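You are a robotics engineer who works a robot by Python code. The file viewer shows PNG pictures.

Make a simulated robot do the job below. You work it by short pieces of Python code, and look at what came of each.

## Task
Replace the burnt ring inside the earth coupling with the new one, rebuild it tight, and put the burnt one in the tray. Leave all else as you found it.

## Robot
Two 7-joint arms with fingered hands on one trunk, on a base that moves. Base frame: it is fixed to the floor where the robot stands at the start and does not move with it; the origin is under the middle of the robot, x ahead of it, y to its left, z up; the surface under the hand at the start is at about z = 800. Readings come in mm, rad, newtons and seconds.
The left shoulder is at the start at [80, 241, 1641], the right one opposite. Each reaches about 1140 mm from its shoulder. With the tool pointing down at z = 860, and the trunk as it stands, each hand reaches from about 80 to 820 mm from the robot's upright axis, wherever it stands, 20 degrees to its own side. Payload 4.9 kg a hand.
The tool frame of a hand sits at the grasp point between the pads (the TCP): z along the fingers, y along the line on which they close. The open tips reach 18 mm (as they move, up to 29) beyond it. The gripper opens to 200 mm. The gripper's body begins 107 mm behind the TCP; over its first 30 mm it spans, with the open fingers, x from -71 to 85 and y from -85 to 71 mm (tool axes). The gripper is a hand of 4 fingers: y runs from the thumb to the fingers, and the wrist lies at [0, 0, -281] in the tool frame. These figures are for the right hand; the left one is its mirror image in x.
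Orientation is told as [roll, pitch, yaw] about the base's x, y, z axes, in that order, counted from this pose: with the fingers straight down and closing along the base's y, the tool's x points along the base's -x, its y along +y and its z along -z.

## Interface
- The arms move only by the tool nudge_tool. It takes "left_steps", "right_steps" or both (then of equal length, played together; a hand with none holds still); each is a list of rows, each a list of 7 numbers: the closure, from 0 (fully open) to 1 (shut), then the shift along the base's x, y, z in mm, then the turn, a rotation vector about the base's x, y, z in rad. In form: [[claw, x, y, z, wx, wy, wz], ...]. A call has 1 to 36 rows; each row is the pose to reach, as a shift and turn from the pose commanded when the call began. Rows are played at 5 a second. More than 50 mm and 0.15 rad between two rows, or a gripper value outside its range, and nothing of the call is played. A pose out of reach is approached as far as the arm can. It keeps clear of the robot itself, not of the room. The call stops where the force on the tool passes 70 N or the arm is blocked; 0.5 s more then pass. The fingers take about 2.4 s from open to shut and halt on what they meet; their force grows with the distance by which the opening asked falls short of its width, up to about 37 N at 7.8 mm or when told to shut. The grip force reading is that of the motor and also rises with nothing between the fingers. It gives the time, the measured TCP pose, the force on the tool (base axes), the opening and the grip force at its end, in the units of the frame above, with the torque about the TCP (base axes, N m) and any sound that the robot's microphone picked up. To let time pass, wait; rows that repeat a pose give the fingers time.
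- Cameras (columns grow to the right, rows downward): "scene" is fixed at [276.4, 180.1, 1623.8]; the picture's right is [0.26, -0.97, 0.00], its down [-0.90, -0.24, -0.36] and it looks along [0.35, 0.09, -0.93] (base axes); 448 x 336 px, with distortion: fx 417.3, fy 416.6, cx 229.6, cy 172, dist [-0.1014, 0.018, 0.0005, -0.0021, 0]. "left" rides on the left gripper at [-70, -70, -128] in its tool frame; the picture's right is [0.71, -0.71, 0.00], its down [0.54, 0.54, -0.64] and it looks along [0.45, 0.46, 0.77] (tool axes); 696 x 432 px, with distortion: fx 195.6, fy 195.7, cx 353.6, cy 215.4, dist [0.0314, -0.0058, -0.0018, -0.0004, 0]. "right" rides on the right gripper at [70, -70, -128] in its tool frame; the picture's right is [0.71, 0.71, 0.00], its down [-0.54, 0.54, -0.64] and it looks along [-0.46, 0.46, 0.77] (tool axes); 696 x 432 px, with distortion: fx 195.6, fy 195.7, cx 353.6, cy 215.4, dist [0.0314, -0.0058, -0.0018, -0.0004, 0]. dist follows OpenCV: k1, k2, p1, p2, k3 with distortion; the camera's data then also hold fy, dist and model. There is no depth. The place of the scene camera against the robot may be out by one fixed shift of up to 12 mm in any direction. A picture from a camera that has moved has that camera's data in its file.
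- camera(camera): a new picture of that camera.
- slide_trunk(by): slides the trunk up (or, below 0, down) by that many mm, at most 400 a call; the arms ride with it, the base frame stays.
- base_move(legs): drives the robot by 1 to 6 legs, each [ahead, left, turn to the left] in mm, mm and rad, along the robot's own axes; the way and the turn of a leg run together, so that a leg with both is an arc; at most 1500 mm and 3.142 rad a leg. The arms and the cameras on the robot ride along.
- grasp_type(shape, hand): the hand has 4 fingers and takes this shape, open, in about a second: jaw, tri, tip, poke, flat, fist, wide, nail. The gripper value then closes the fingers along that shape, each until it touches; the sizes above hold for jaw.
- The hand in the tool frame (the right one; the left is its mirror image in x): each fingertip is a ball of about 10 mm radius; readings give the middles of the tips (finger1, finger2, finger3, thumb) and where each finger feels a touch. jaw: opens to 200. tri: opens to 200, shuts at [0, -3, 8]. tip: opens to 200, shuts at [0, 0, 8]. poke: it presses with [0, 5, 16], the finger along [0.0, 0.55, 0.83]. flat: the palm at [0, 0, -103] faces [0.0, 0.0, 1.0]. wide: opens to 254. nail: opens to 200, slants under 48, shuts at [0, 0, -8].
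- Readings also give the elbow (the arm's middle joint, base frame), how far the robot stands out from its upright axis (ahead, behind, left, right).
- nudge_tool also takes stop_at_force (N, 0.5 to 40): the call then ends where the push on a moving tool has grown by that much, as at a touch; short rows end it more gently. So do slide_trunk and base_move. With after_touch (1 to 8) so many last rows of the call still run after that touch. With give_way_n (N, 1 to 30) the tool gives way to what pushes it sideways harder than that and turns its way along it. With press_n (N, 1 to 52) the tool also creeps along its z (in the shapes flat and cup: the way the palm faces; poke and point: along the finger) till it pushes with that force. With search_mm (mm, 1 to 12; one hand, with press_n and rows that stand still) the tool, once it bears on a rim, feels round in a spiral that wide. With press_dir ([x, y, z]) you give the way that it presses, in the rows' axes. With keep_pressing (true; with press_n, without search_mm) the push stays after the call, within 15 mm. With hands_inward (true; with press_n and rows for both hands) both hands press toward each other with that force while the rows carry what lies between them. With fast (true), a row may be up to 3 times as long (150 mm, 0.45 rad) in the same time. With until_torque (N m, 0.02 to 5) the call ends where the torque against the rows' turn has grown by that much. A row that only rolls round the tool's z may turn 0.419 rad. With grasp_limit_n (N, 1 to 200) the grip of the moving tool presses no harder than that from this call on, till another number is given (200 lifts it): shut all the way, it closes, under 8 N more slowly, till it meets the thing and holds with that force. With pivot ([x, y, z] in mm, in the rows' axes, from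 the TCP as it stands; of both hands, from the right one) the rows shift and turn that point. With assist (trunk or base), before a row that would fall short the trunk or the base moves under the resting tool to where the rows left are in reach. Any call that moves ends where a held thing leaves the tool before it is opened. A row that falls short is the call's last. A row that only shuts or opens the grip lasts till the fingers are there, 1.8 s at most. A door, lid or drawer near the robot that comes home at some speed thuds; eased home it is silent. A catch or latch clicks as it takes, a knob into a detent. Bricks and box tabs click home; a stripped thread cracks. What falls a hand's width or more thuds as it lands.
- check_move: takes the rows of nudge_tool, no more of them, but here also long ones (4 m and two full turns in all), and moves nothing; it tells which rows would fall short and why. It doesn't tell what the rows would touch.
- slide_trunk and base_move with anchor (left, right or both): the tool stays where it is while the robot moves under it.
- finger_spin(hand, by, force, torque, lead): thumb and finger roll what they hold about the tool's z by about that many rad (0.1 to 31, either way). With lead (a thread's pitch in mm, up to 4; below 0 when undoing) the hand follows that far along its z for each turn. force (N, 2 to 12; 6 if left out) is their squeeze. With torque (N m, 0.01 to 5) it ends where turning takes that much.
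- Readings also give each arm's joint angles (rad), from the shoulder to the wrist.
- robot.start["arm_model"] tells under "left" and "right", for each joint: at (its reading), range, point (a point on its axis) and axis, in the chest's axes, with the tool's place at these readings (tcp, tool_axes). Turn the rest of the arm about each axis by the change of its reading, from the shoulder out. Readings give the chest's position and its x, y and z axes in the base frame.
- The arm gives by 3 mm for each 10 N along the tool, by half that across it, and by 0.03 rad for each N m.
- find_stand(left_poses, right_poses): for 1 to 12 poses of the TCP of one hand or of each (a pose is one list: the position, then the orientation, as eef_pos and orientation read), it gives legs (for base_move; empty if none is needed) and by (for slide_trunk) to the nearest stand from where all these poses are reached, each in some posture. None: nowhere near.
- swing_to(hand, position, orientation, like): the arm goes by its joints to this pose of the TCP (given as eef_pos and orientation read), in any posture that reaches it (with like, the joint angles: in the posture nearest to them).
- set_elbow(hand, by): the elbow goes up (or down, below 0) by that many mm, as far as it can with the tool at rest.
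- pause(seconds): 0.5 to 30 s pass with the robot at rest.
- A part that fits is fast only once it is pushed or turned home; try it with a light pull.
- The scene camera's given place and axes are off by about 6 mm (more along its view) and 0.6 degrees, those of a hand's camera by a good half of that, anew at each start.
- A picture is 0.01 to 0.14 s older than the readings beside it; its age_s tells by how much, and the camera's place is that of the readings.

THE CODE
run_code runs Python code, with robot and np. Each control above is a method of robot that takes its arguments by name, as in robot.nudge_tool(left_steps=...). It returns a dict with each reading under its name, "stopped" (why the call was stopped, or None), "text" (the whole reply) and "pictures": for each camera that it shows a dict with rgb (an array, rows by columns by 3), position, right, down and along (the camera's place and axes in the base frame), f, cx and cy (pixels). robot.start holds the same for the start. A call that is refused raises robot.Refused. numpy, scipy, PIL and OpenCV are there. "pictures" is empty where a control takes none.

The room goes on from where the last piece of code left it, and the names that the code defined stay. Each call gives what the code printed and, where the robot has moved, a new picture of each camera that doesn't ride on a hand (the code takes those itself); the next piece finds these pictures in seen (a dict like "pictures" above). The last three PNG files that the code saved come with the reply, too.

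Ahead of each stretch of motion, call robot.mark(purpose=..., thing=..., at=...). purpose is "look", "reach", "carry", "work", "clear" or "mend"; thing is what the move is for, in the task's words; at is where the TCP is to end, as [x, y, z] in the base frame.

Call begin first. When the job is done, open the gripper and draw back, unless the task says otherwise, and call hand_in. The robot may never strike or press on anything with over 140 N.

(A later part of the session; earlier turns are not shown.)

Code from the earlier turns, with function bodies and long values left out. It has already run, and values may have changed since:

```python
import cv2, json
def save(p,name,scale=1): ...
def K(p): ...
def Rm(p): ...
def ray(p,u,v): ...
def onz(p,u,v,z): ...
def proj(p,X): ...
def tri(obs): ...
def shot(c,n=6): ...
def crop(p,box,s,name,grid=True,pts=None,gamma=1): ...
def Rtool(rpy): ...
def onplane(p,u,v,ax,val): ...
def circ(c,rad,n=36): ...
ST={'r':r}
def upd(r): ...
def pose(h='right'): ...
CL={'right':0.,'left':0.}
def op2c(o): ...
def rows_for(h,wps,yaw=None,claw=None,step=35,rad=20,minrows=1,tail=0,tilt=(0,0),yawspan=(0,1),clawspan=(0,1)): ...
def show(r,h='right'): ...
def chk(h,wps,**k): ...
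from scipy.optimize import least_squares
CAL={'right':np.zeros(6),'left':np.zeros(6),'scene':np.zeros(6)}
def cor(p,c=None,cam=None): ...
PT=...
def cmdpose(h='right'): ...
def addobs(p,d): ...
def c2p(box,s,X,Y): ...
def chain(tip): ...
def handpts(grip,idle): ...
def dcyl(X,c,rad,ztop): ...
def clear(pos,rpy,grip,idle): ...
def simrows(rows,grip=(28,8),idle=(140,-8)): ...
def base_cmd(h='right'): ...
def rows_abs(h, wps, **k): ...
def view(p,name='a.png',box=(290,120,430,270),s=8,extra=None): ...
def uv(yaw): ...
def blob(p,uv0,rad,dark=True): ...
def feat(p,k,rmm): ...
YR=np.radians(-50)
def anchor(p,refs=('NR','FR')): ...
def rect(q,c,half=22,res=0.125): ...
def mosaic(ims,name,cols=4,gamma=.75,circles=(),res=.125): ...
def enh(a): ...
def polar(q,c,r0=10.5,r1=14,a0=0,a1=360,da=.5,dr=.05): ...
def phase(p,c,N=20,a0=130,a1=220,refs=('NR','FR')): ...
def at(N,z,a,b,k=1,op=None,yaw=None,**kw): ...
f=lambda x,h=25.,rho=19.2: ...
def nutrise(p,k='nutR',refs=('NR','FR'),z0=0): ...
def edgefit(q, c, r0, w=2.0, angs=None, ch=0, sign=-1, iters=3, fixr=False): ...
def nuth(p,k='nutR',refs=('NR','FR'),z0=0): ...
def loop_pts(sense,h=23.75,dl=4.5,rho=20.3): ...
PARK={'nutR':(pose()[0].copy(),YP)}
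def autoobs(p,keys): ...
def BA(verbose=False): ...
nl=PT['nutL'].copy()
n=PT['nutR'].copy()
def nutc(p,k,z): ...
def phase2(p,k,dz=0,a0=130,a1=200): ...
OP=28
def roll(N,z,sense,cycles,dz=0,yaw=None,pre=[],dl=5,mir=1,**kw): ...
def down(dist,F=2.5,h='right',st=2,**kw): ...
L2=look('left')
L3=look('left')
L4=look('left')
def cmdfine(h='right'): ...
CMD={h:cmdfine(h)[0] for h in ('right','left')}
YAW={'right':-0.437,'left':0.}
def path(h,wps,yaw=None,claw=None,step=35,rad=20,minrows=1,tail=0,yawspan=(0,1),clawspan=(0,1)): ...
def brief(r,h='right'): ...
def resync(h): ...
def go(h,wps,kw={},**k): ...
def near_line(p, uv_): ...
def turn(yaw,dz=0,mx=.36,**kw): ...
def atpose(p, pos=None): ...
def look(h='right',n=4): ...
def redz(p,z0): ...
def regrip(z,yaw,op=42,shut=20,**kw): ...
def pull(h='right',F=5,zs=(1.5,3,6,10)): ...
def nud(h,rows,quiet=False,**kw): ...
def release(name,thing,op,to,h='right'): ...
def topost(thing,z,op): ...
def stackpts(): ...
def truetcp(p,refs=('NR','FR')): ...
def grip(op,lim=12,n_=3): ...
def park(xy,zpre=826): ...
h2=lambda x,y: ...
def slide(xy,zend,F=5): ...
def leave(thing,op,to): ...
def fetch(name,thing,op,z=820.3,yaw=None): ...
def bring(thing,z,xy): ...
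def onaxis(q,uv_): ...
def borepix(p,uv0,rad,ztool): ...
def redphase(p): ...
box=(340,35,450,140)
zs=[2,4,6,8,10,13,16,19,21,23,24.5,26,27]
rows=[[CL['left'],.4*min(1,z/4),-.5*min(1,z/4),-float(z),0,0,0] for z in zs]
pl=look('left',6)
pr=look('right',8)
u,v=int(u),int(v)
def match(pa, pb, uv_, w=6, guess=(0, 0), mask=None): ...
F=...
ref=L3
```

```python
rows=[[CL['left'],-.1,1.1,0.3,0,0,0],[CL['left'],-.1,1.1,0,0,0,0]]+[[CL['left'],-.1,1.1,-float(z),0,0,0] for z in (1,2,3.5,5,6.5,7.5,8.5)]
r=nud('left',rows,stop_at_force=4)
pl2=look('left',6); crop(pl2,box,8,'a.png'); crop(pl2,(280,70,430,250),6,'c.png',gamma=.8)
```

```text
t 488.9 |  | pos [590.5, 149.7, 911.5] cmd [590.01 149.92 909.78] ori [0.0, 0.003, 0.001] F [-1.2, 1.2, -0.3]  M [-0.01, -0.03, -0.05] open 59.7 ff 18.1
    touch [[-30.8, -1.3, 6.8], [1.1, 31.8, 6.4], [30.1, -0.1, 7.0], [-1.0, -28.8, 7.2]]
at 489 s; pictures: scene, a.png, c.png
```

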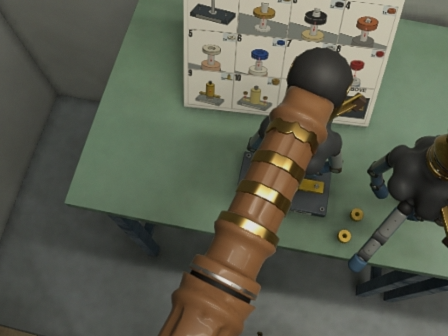

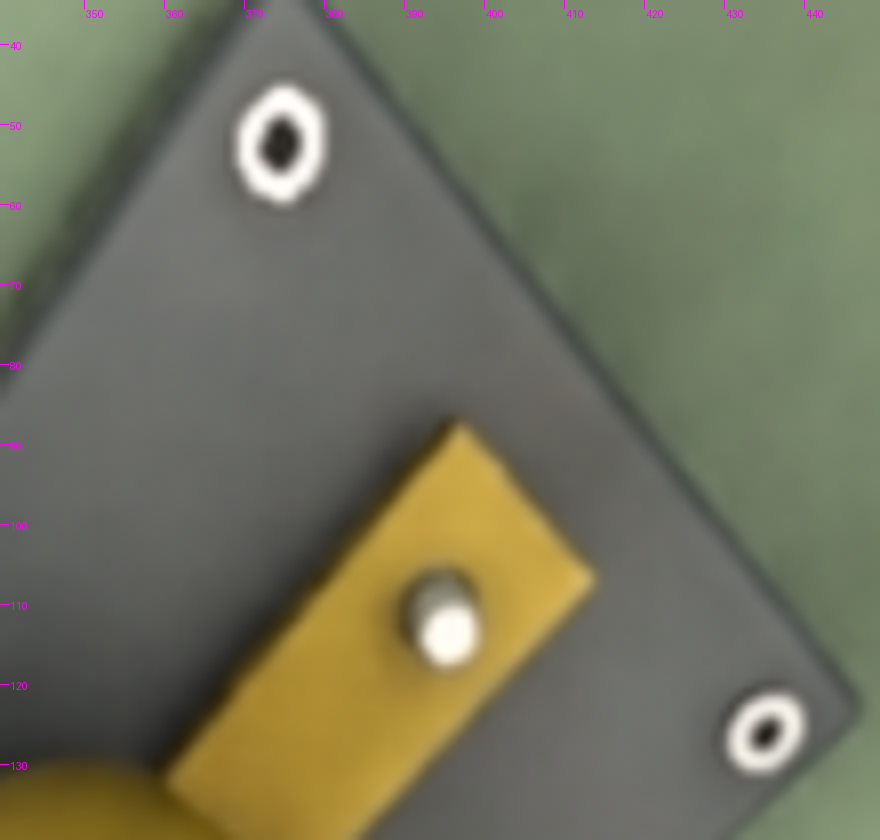

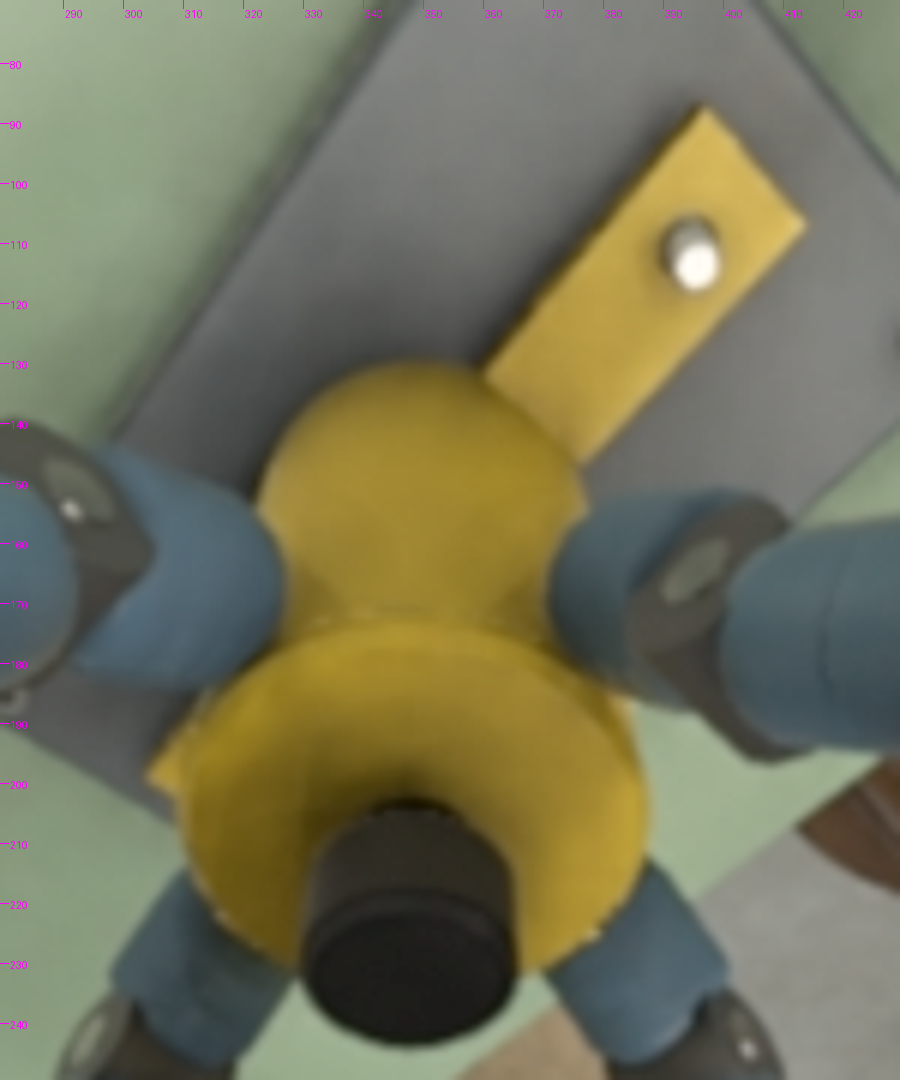

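```python
robot.mark(purpose="work",thing="cover of the earth coupling",at=[590,150,909])
r=down(3,F=5,h='left',st=1)
pl3=look('left',6); crop(pl3,box,8,'a.png')
print(pl3['position'],L3['position'])
```

```text
t 490.0 | stopped in row 3 (left hand): the force on the tool changed by as much as was asked; the c | pos [590.2, 149.8, 911.3] cmd [590.01 149.92 910.48] ori [0.0, 0.002, -0.001] F [-0.3, -0.2, -0.2]  M [0.04, -0.01, -0.03] open 59.9 ff 18.4
    touch [[-30.9, -1.0, 7.2], [1.2, 31.4, 7.5], [30.0, -0.1, 7.3], [-0.9, -30.4, 7.3]]
[ 659.6   80.  1040.1] [ 660.    78.9 1040.1]
at 490 s; pictures: scene, a.png
```

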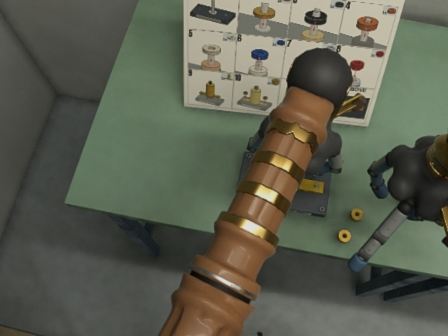

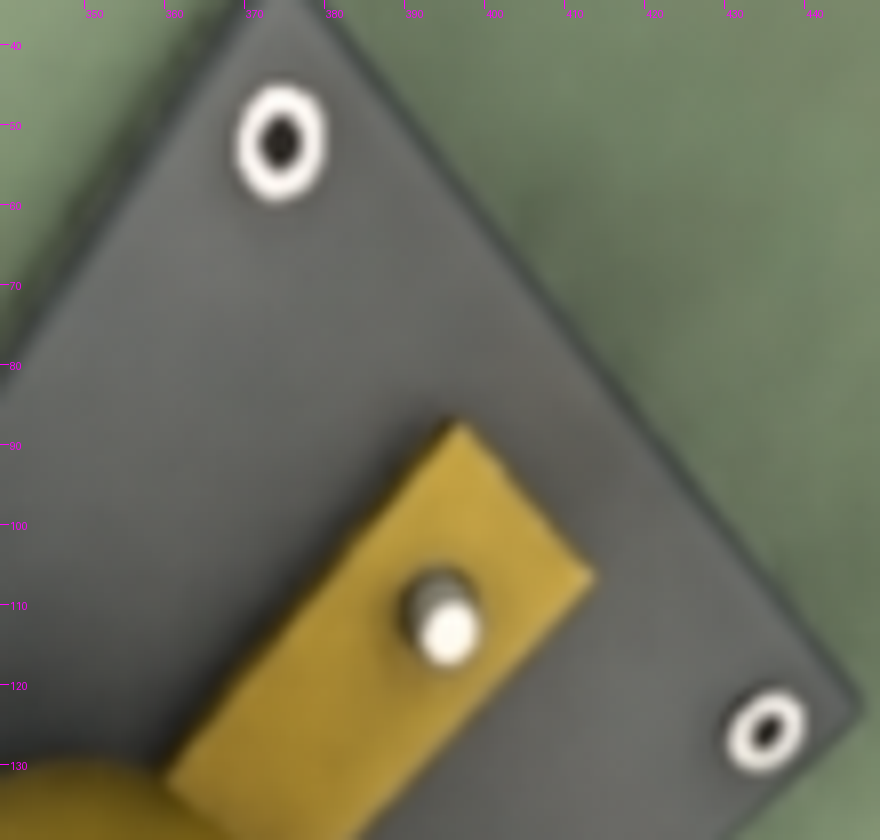

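```python
robot.mark(purpose="clear",thing="cover of the earth coupling",at=[560,450,1050])
r=nud('left',[[op2c(82),0,0,0,0,0,0]]*2,quiet=True); print(r['left_opening'],r['left_contact_force'],r.get('left_touch'))
pl4=look('left',6); crop(pl4,(280,70,430,250),6,'c.png',gamma=.8)
r=go('left',[[590,150,1000],[560,450,1050]],rad=25,step=36)
pr=look('right',8); q=anchor(pr)
for k in ('nutR','nutL'):
    c0=np.array([*PARK[k][0][:2],818.4]); c,rr,e=edgefit(q,c0,12.3,3.5,None,(1,0,-1),-1); c2,r2,e2=edgefit(q,c,4.6,1.8,None,(1,0,-1),1); print(k,c.round(2),rr,e,c2.round(2),r2,e2)
crop(pr,(350,90,520,260),6,'a.png')
ps=shot('scene'); crop(ps,(200,100,440,300),4,'b.png')
```

```text
82.2 [0.6, 0.4, 0.0] None
t 494.8 |  | pos [559.6, 449.5, 1050.9] cmd [ 560.  450. 1050.] ori [0.0, 0.002, 0.001] F [0.1, 0.3, 0.4]  M [0.02, -0.01, -0.02] open 82.5 ff 0.0
nutR [510.53   7.87 818.4 ] 12.467391275811353 0.08328275854579026 [510.42   8.   818.4 ] 4.577540982541982 0.1153029224786577
nutL [561.42  -9.83 818.4 ] 12.462957014820823 0.11268735654601869 [561.47  -9.85 818.4 ] 4.552759130492388 0.16929485325962057
at 495 s; pictures: scene, c.png, a.png, b.png
```

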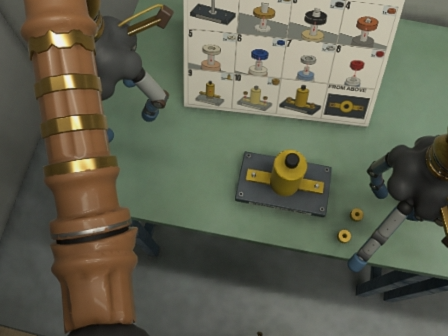

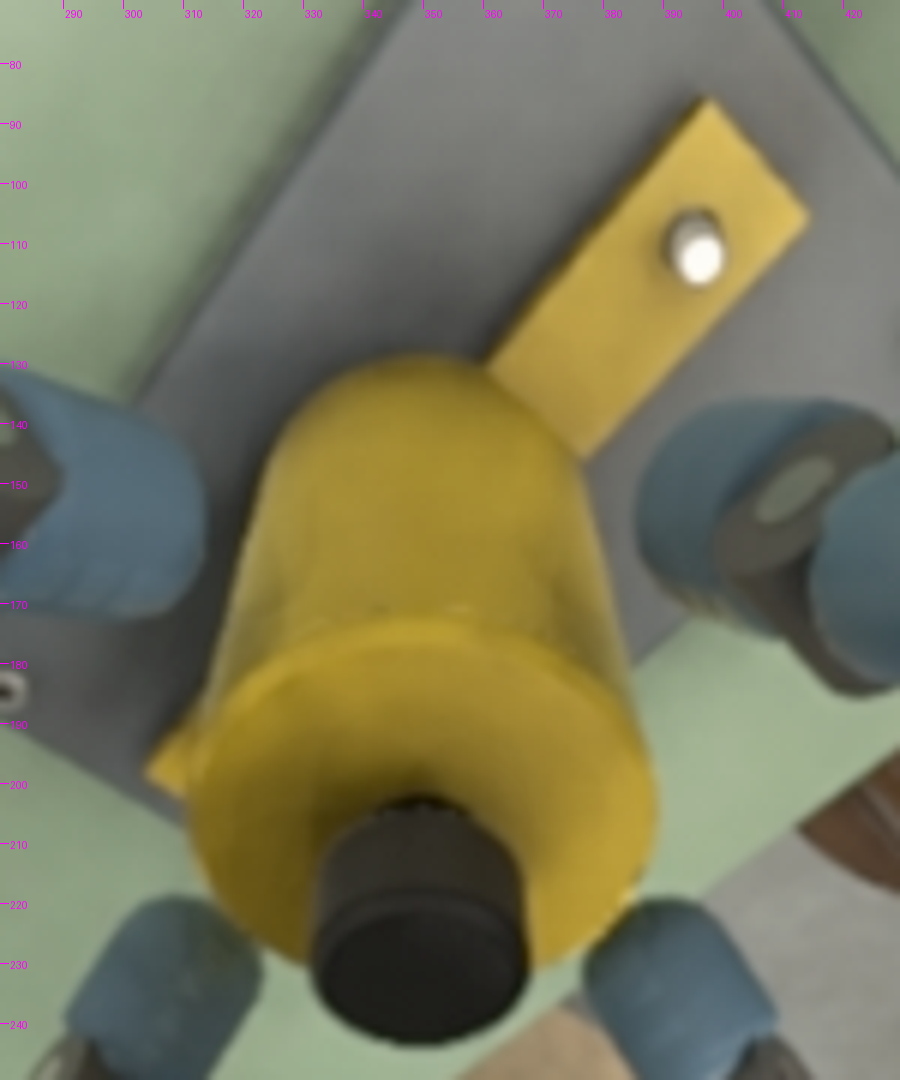

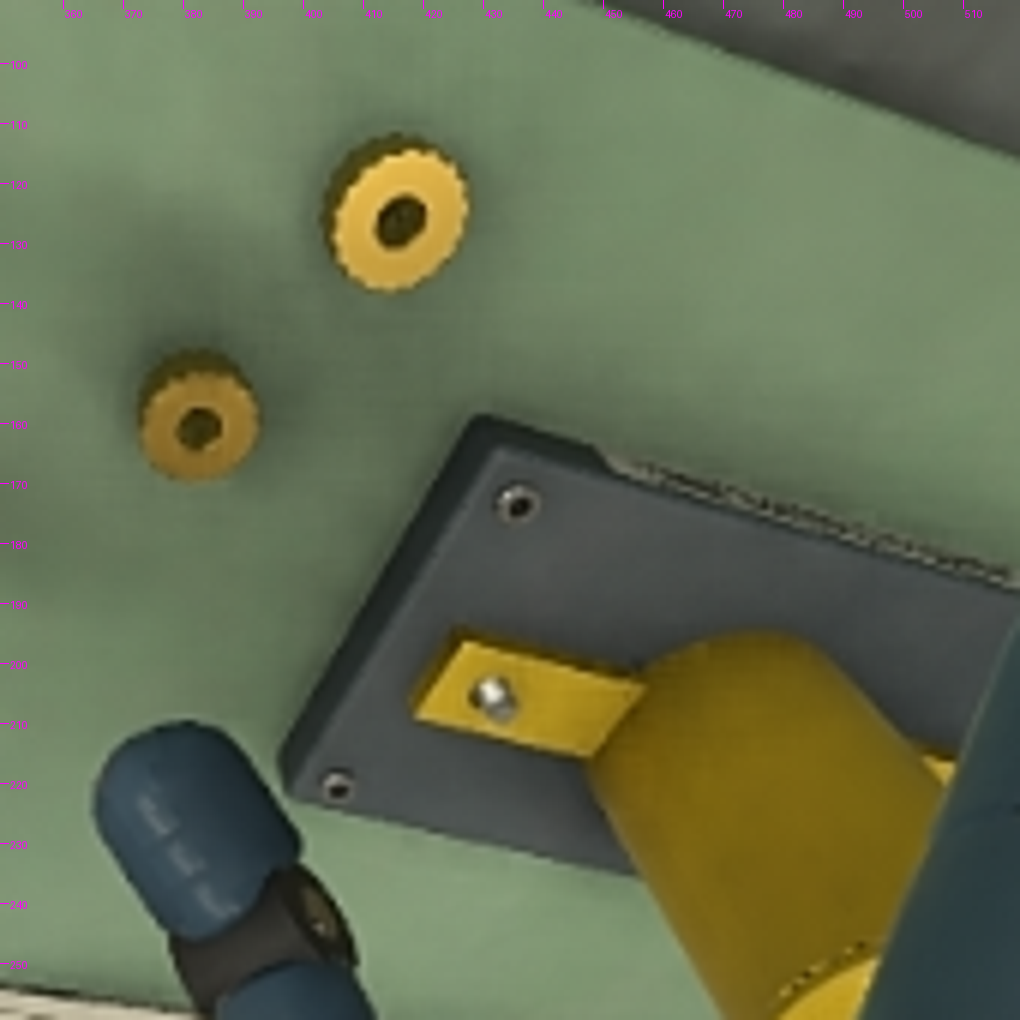

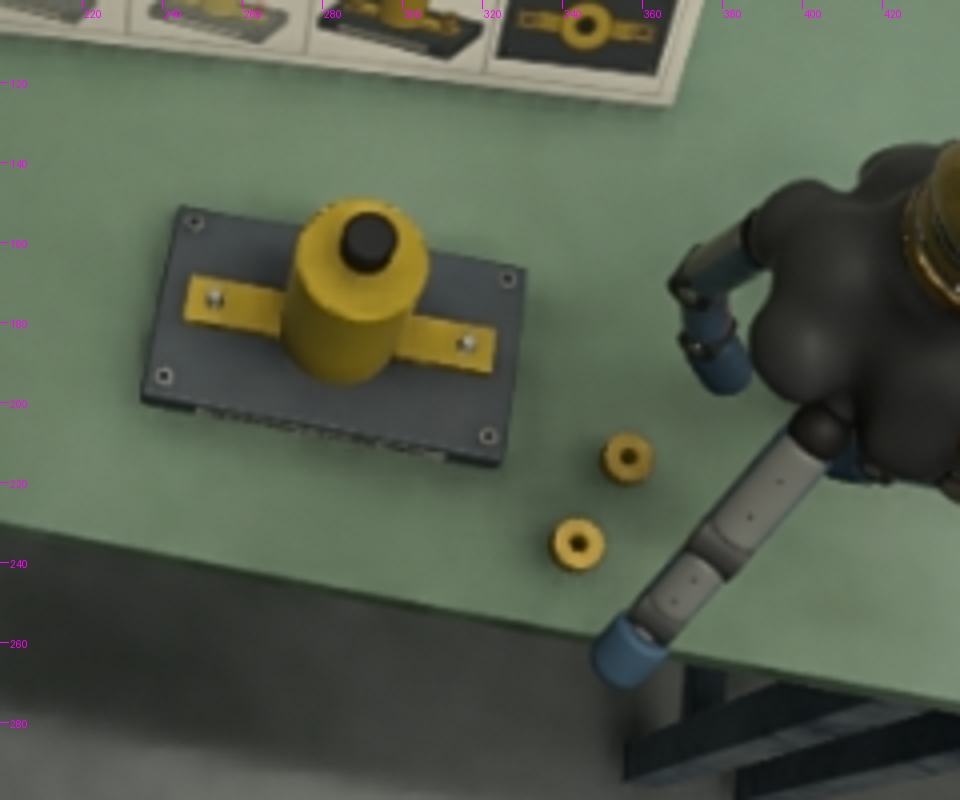

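```python
robot.mark(purpose="reach",thing="right knurled nut of the earth coupling",at=[510.5,7.9,819.6])
r=go('right',[[510.5,7.9,875],[510.5,7.9,828]],rad=30,step=28,tail=1)
p=look('right',6); q=cor(p)
c,rr,e=edgefit(q,[510.5,7.9,818.4],4.6,3,None,(1,0,-1),1); c,rr,e=edgefit(q,c,4.6,1.5,None,(1,0,-1),1); print(c,rr,e,'rel tcp',c-p['tcp'],cmdfine()[0])
view(p,'a.png',box=(290,130,430,270),extra=[c])
```

```text
t 496.9 |  | pos [511.9, 7.2, 826.9] cmd [510.5   7.9 828. ] ori [0.0, 0.003, -0.424] F [0.5, -0.3, -0.4]  M [0.03, -0.01, -0.01] open 37.8 ff 0.0
[510.52   7.19 818.4 ] 4.391681777989024 0.1148483945975074 rel tcp [-1.38 -0.01 -8.5 ] [511.95   7.8  827.95]
at 497 s; pictures: scene, a.png
```

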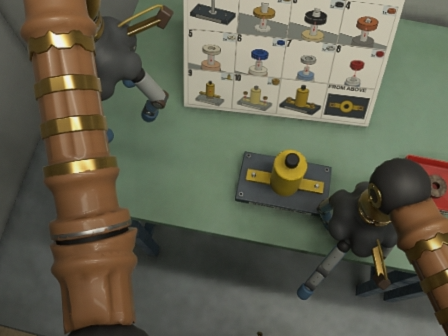

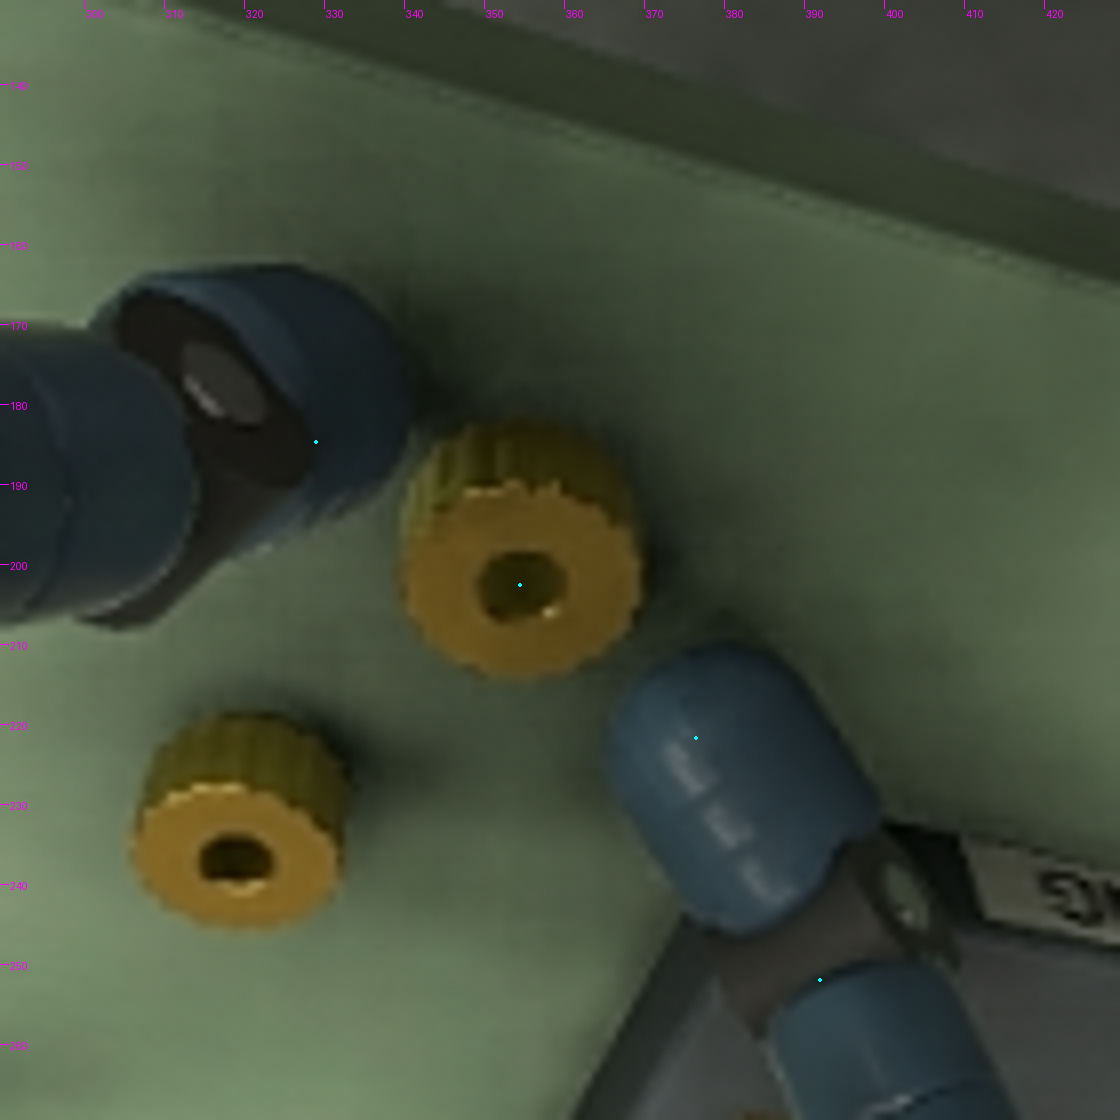

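```python
CMD['right']=cmdfine()[0]; YAW['right']=-0.424
rows=[[CL['right'],-1.0,0,-4,0,0,0],[CL['right'],-1.4,0,-7.6,0,0,0]]
r=nud('right',rows,quiet=True)
r=grip(14,12); print(r['right_fingertips'])
p=look('right',6); q=cor(p)
c,rr,e=edgefit(q,[510.5,7.2,818.4],4.6,2.5,None,(1,0,-1),1); c,rr,e=edgefit(q,c,4.6,1.5,None,(1,0,-1),1); print(c,rr,e,'rel tcp',c-p['tcp'],proj(q,c[None]))
GR0=p; view(p,'a.png',box=(290,130,430,270),extra=[c])
```

```text
t 499.2 |  | pos [509.4, 7.2, 818.3] cmd [510.55   7.8  820.35] ori [0.0, 0.003, -0.424] F [-1.0, 0.1, -0.4] [0.03, -0.12, 0.21] M [-0.02, 0.01, -0.02] open 24.5 ff 12.3
    touch [None, [-1.2, 11.9, 6.8], None, [1.2, -12.4, 7.2]]
[[124.8, -0.3, 3.0], [0.4, 19.4, 6.7], [-128.3, -0.3, 0.5], [0.1, -20.3, 6.7]]
[511.94   6.11 818.4 ] 4.524745155903029 0.12329426527593235 rel tcp [ 2.54 -1.09  0.1 ] [[352.7  209.53]]
at 499 s; pictures: scene, a.png
```

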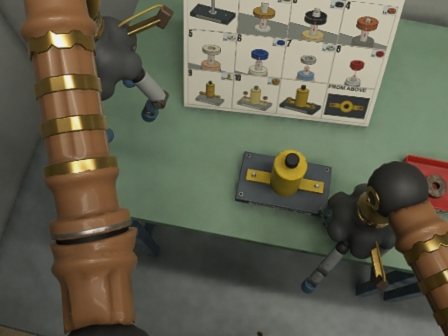

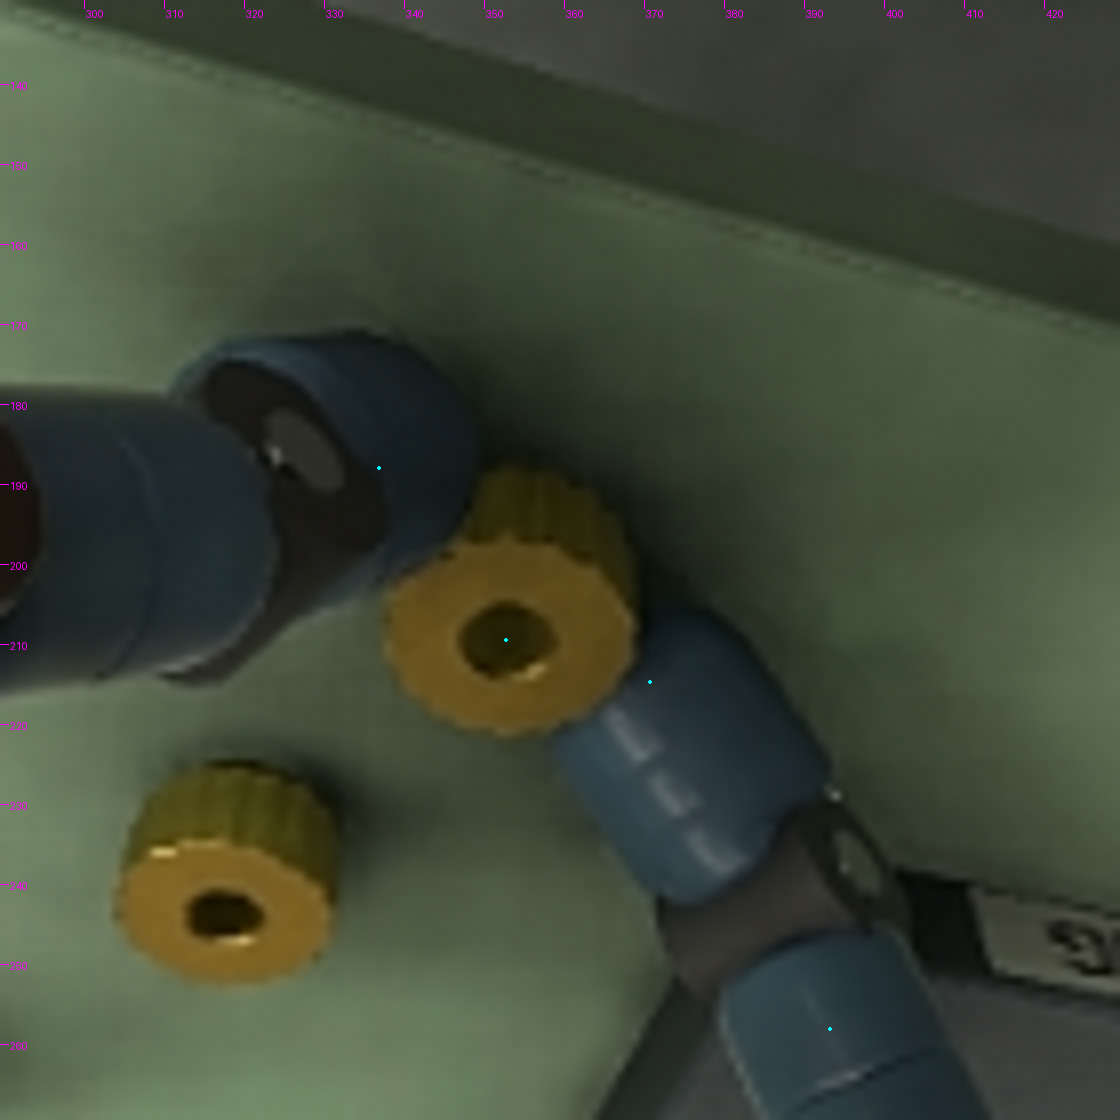

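```python
for N in (PT['nutR'],PT['nutL']):
    for y in (-30,-34,-36,-38,-42,-46,-50,-52,-54,-56):
        print(y,clear([N[0],N[1],850],[0,0,np.radians(y)],(20,7),(125,2)).round(1),clear([N[0],N[1],850],[0,0,np.radians(y)],(24,8),(142,-10)).round(1))
q=cor(GR0); c2,rr,e=edgefit(q,[561.45,-9.85,818.4],4.6,3,None,(1,0,-1),1); c2,rr,e=edgefit(q,c2,4.6,1.5,None,(1,0,-1),1); print(c2,rr)
print(proj(q,np.array([PT['NR'],PT['FR']]))); print(truetcp(GR0,('NR',))[0])
```

```text
-30 [26.1 -4.7 74.9 41.4] [28.2 -4.7 74.9 45. ]
-34 [22.2 -1.  76.7 40.8] [24.4 -1.  76.7 44.2]
-36 [20.3  0.8 77.6 40.4] [22.5  0.8 77.6 43.8]
-38 [18.3  2.6 78.4 40. ] [20.6  2.6 78.4 43.4]
-42 [14.   5.9 80.  39.2] [16.9  5.9 80.  42.5]
-46 [ 9.8  8.9 81.4 38.4] [12.8  8.9 81.4 41.5]
-50 [ 5.8 11.7 82.7 37.5] [ 8.9 11.7 82.7 40.5]
-52 [ 3.8 13.1 83.4 37. ] [ 7.1 13.1 83.4 39.9]
-54 [ 1.6 14.3 83.9 36.5] [ 5.3 14.3 83.9 39.3]
-56 [-0.6 15.5 84.5 36. ] [ 3.2 15.5 84.5 38.7]
-30 [74.3 41.2 26.7 -5.5] [74.3 44.8 28.7 -5.5]
-34 [76.1 40.5 22.8 -1.7] [76.1 44.  25.  -1.7]
-36 [77.  40.2 20.8  0. ] [77.  43.6 23.   0. ]
-38 [77.8 39.8 18.9  1.8] [77.8 43.2 21.1  1.8]
-42 [79.4 39.1 14.7  5.1] [79.4 42.3 17.4  5.1]
-46 [80.9 38.2 10.5  8.2] [80.9 41.4 13.4  8.2]
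-50 [82.2 37.3  6.4 11. ] [82.2 40.3  9.5 11. ]
-52 [82.9 36.8  4.4 12.4] [82.9 39.8  7.7 12.4]
-54 [83.4 36.3  2.4 13.6] [83.4 39.2  6.  13.6]
-56 [84.  35.8  0.2 14.8] [84.  38.6  4.  14.8]
[562.91 -10.82 818.4 ] 4.058557968066653
[[393.22 258.16]
 [364.73 299.89]]
[508.38   7.51 817.39]
at 499 s; pictures: none, as the robot has not moved
```

```python
robot.mark(purpose="carry",thing="right knurled nut of the earth coupling",at=[594.4,84.5,850])
Y0=np.radians(-39.); Y1=np.radians(-51.)
u_,v_=uv(Y0); tgt=np.array([594.45,84.45,863])+2.0*v_   # nut sits about 2 mm toward -x of the tool
rows=path('right',[[511,8,874],[tgt[0],tgt[1],874],tgt],yaw=Y0,rad=22,step=16,yawspan=(.15,.6),tail=1)
cl_=simrows(rows,(20,7),(125,2)); print(len(rows),cl_.round(1))
assert cl_.min()>2
r=nud('right',rows); print(cmdfine()[0])
p=look('right',8); q=anchor(p); print(truetcp(p)[0])
c,rr,e=edgefit(q,onz(q,352.7,209.5,p['tcp'][2]),4.6,1.8,None,(1,0,-1),1); print(c,rr,e,proj(q,c[None]))
view(p,'a.png',box=(280,120,440,280),s=7,extra=[c])
```

```text
15 [62.5 62.4 62.1 60.8 53.1 40.5 28.2 17.6  8.6  2.1 -0.6  0.   1.   1.   1. ]
Traceback (most recent call last):
  File "code112", line 6, in <module>
    assert cl_.min()>2
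           ^^^^^^^^^^^
AssertionError
at 499 s; pictures: none, as the robot has not moved
```

```python
Y0=np.radians(-42.)
u_,v_=uv(Y0); tgt=np.array([594.45,84.45,863])+2.0*v_
rows=path('right',[[511,8,872],[590,58,872],[tgt[0],tgt[1],872],tgt],yaw=Y0,rad=20,step=16,yawspan=(.15,.6),tail=1)
cl_=simrows(rows,(20,7),(125,2)); print(len(rows),cl_.round(1))
assert cl_.min()>3
r=nud('right',rows); print(cmdfine()[0])
p=look('right',8); q=anchor(p); print(truetcp(p)[0])
c,rr,e=edgefit(q,onz(q,352.7,209.5,p['tcp'][2]),4.6,1.8,None,(1,0,-1),1); print(c,rr,e,proj(q,c[None]))
view(p,'a.png',box=(280,120,440,280),s=7,extra=[c])
```

```text
15 [62.5 62.4 62.  60.5 52.3 41.4 32.2 26.  21.9 19.7 15.5  9.2  3.9  3.5  3.5]
t 502.4 |  | pos [592.6, 86.2, 862.3] cmd [592.96  85.79 863.  ] ori [0.002, 0.005, -0.733] F [0.4, -0.1, -0.5]  M [0.01, -0.04, 0.02] open 24.5 ff 11.8
    touch [None, [0.1, 12.9, 7.4], None, [0.7, -11.5, 6.5]]
[592.72  85.64 863.13]
[592.56  86.34 862.73]
[593.56  85.62 862.3 ] 4.364791316853812 0.1130674862479637 [[353.76 209.71]]
at 502 s; pictures: scene, a.png
```

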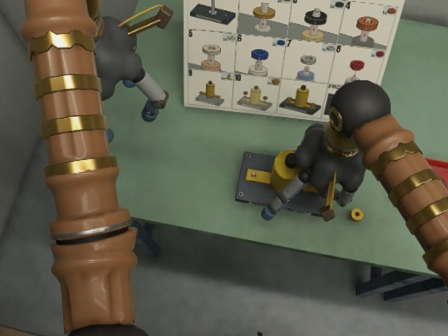

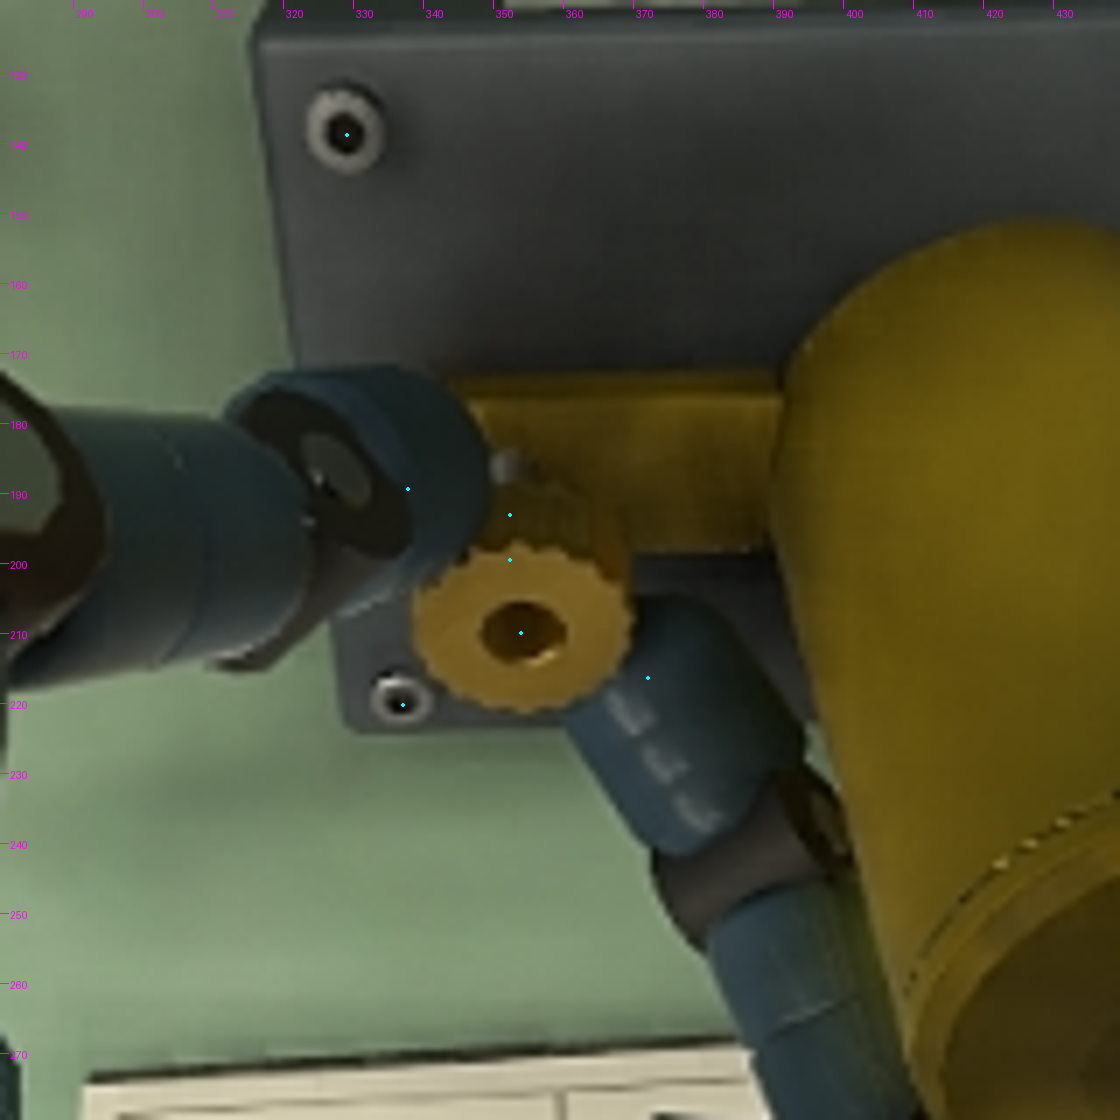

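```python
dx,dy=1.15,-1.15
rows=[[CL['right'],dx*min(1,z/3),dy*min(1,z/3),-float(z),0,0,0] for z in (1.5,3,4.5,6,7.5,9,10.5,12,13.5,15,16.5,18)]
r=nud('right',rows,stop_at_force=2.5)
p=look('right',8); q=anchor(p); print(truetcp(p)[0], nuth(p,'nutR',('NR','FR'),3.5))
c,rr,e=edgefit(q,onz(q,353.7,209.5,p['tcp'][2]),4.6,1.8,None,(1,0,-1),1); print(c,rr,e,proj(q,c[None]))
view(p,'a.png',box=(280,120,440,280),s=7,extra=[c])
```

```text
t 504.9 | stopped in row 10 (right hand): the force on the tool changed by as much as was asked; the | pos [594.0, 85.8, 850.9] cmd [593.7   84.58 850.66] ori [0.004, 0.005, -0.733] F [-1.1, 1.0, -2.9]  M [0.04, 0.02, -0.02] open 24.6 ff 11.8
    touch [None, [-1.1, 12.6, 7.1], None, [1.3, -11.8, 6.7]]
[593.99  84.83 850.47] [(3.75, -0.08, 12.37), (3.6, -0.11, 4.78)]
[593.66  84.31 850.9 ] 4.559938244369957 0.1716067746362917 [[353.71 209.15]]
at 505 s; pictures: scene, a.png
```

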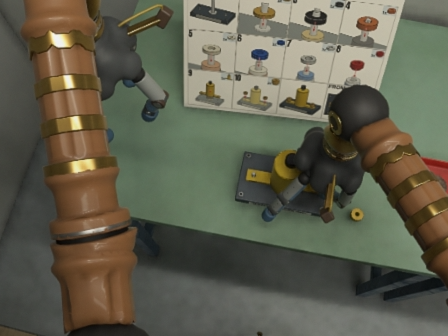

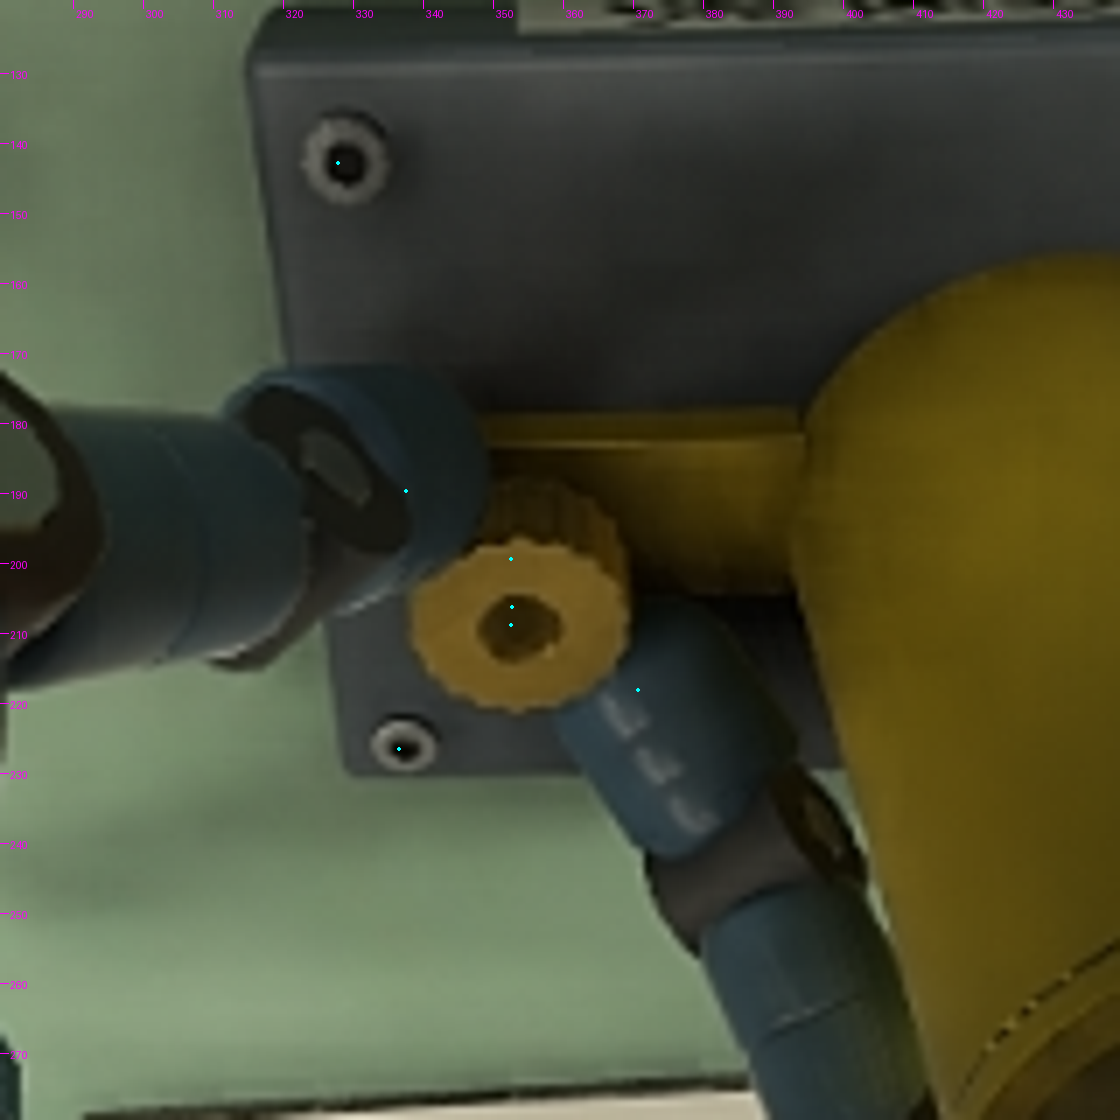

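```python
robot.mark(purpose="work",thing="right knurled nut of the earth coupling",at=[594.4,84.5,848])
print(phase2(p,'nutR',3.7))
dy=Y1-YAW['right']
rows=[[CL['right'],0,0,0,0,0,dy*f] for f in (0,.33,.66,1)]
r=nud('right',rows,press_n=3)
p=look('right',8); print(truetcp(p)[0], nuth(p,'nutR',('NR','FR'),3.5),phase2(p,'nutR',3.7))
view(p,'a.png',box=(280,120,440,280),s=7)
r=pull(F=6,zs=(1,2,3,4))
p=look('right',8); print(truetcp(p)[0], nuth(p,'nutR',('NR','FR'),3.5),phase2(p,'nutR',3.7))
view(p,'b.png',box=(280,120,440,280),s=7)
```

```text
(7.75, 1.6)
t 505.9 |  | pos [594.7, 84.8, 849.6] cmd [593.7   84.58 848.48] ori [0.0, 0.004, -0.886] F [-2.2, -0.5, 2.8]  M [0.0, 0.05, 0.02] open 24.6 ff 11.7
    touch [None, [0.2, 12.5, 6.3], None, [0.6, -13.1, 7.2]]
[594.57  85.21 849.04] [(4.29, -0.01, 12.42), (4.48, -0.04, 4.87)] (5.48, 16.5)
t 507.1 |  | pos [592.7, 84.6, 850.5] cmd [593.7   84.58 852.48] ori [0.0, 0.004, -0.886] F [1.7, -0.2, -4.7]  M [0.04, -0.02, -0.02] open 24.2 ff 12.1
    touch [None, [0.3, 13.0, 7.5], None, [0.7, -12.4, 6.9]]
[592.61  84.45 849.95] [(3.61, -0.02, 12.38), (3.62, -0.15, 4.8)] (6.33, 14.3)
at 507 s; pictures: scene, a.png, b.png
```

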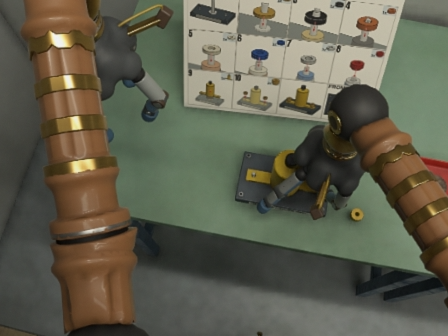

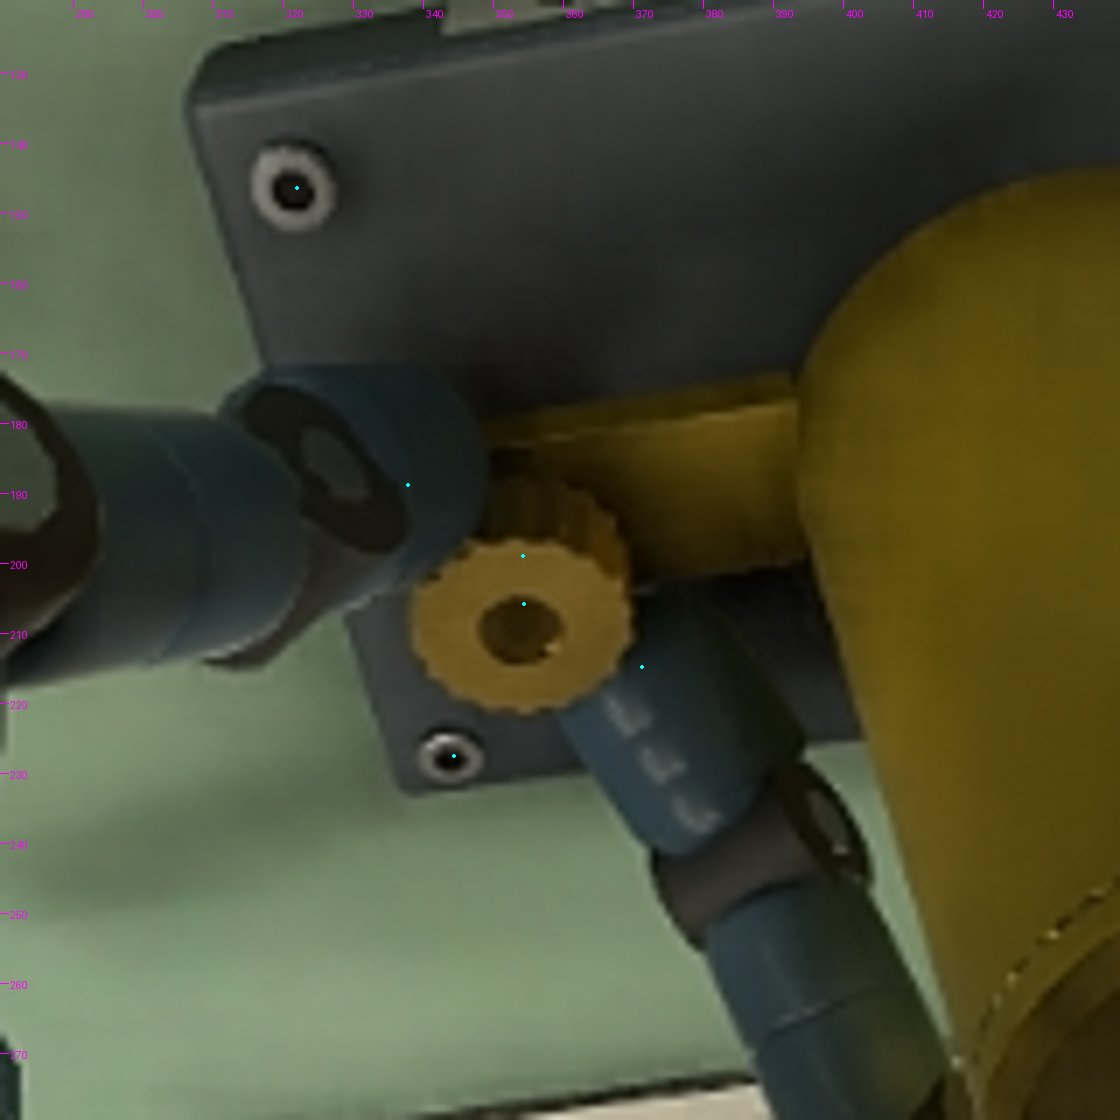

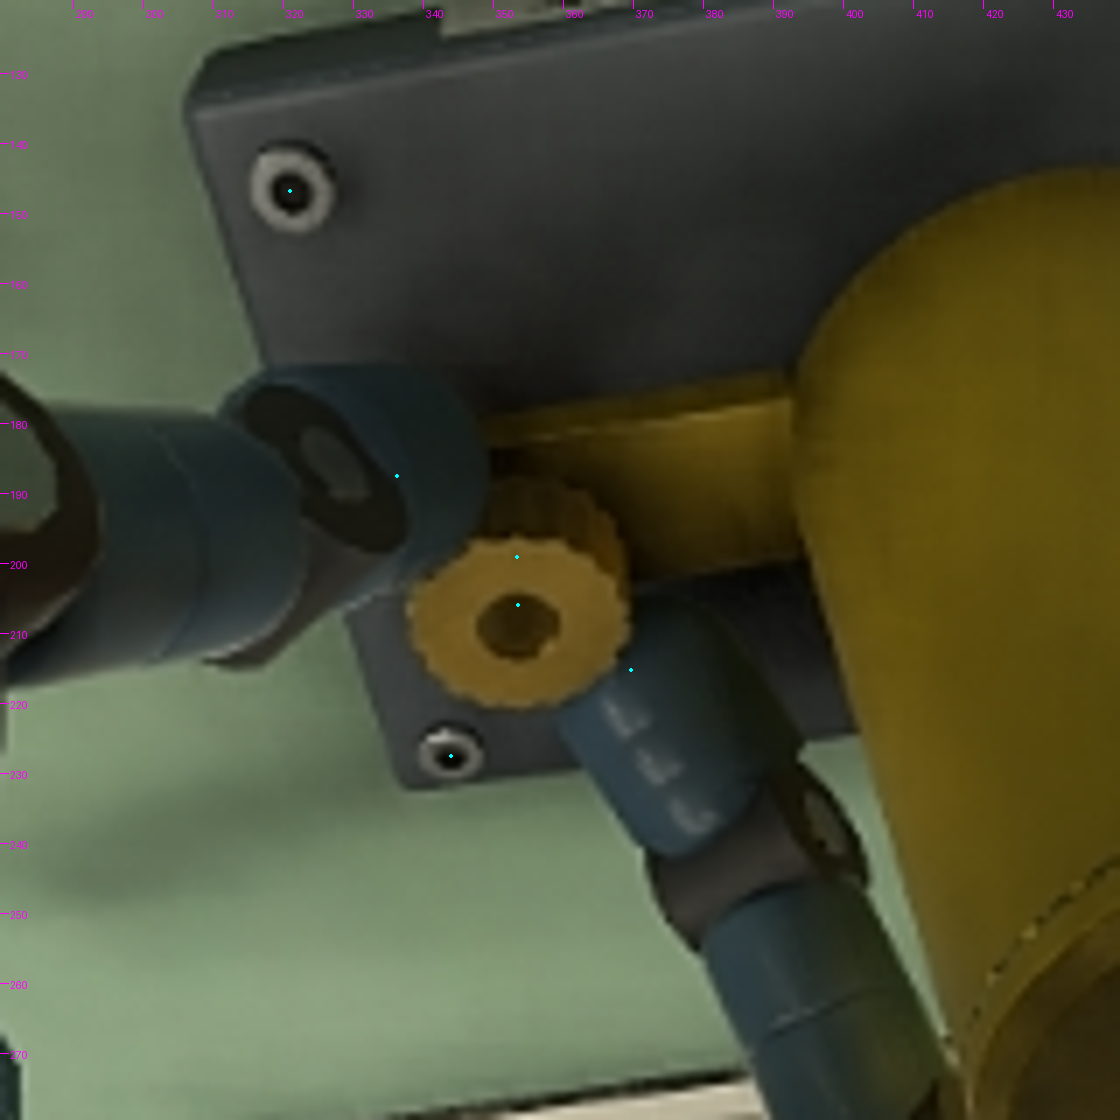

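```python
print(n,nl,np.degrees(YR),OP)
c=cmdpose(); d=np.array([n[0],n[1],850.0])-c; dy=YR-YAW['right']
rows=[[CL['right'],0,0,d[2],0,0,0],[op2c(31),0,0,d[2],0,0,0],[op2c(31),*d,0,0,dy],[op2c(OP),*d,0,0,dy],[op2c(OP),*d,0,0,dy]]
r=nud('right',rows); print(r['right_fingertips'],r.get('right_touch'))
p=look('right',8); print(truetcp(p)[0], nuth(p,'nutR',('NR','FR'),3.5),phase2(p,'nutR',3.7))
view(p,'a.png',box=(280,120,440,280),s=7)
```

```text
[594.54  84.34 846.81] [585.34 215.69 846.74] -50.0 28
t 509.1 |  | pos [592.7, 84.4, 850.2] cmd [593.8   84.36 850.55] ori [-0.002, 0.007, -0.876] F [0.0, -0.9, -0.1] [0.21, 0.15, 0.13] M [0.0, 0.02, -0.03] open 26.9 ff 0.1
[[144.5, -0.2, -11.4], [-0.9, 23.9, 8.5], [-145.2, 0.2, -12.6], [-0.2, -23.1, 8.0]] None
[592.65  83.86 850.2 ] [(4.04, 0.04, 12.41), (4.23, 0.06, 4.84)] (6.96, 15.1)
at 509 s; pictures: scene, a.png
```

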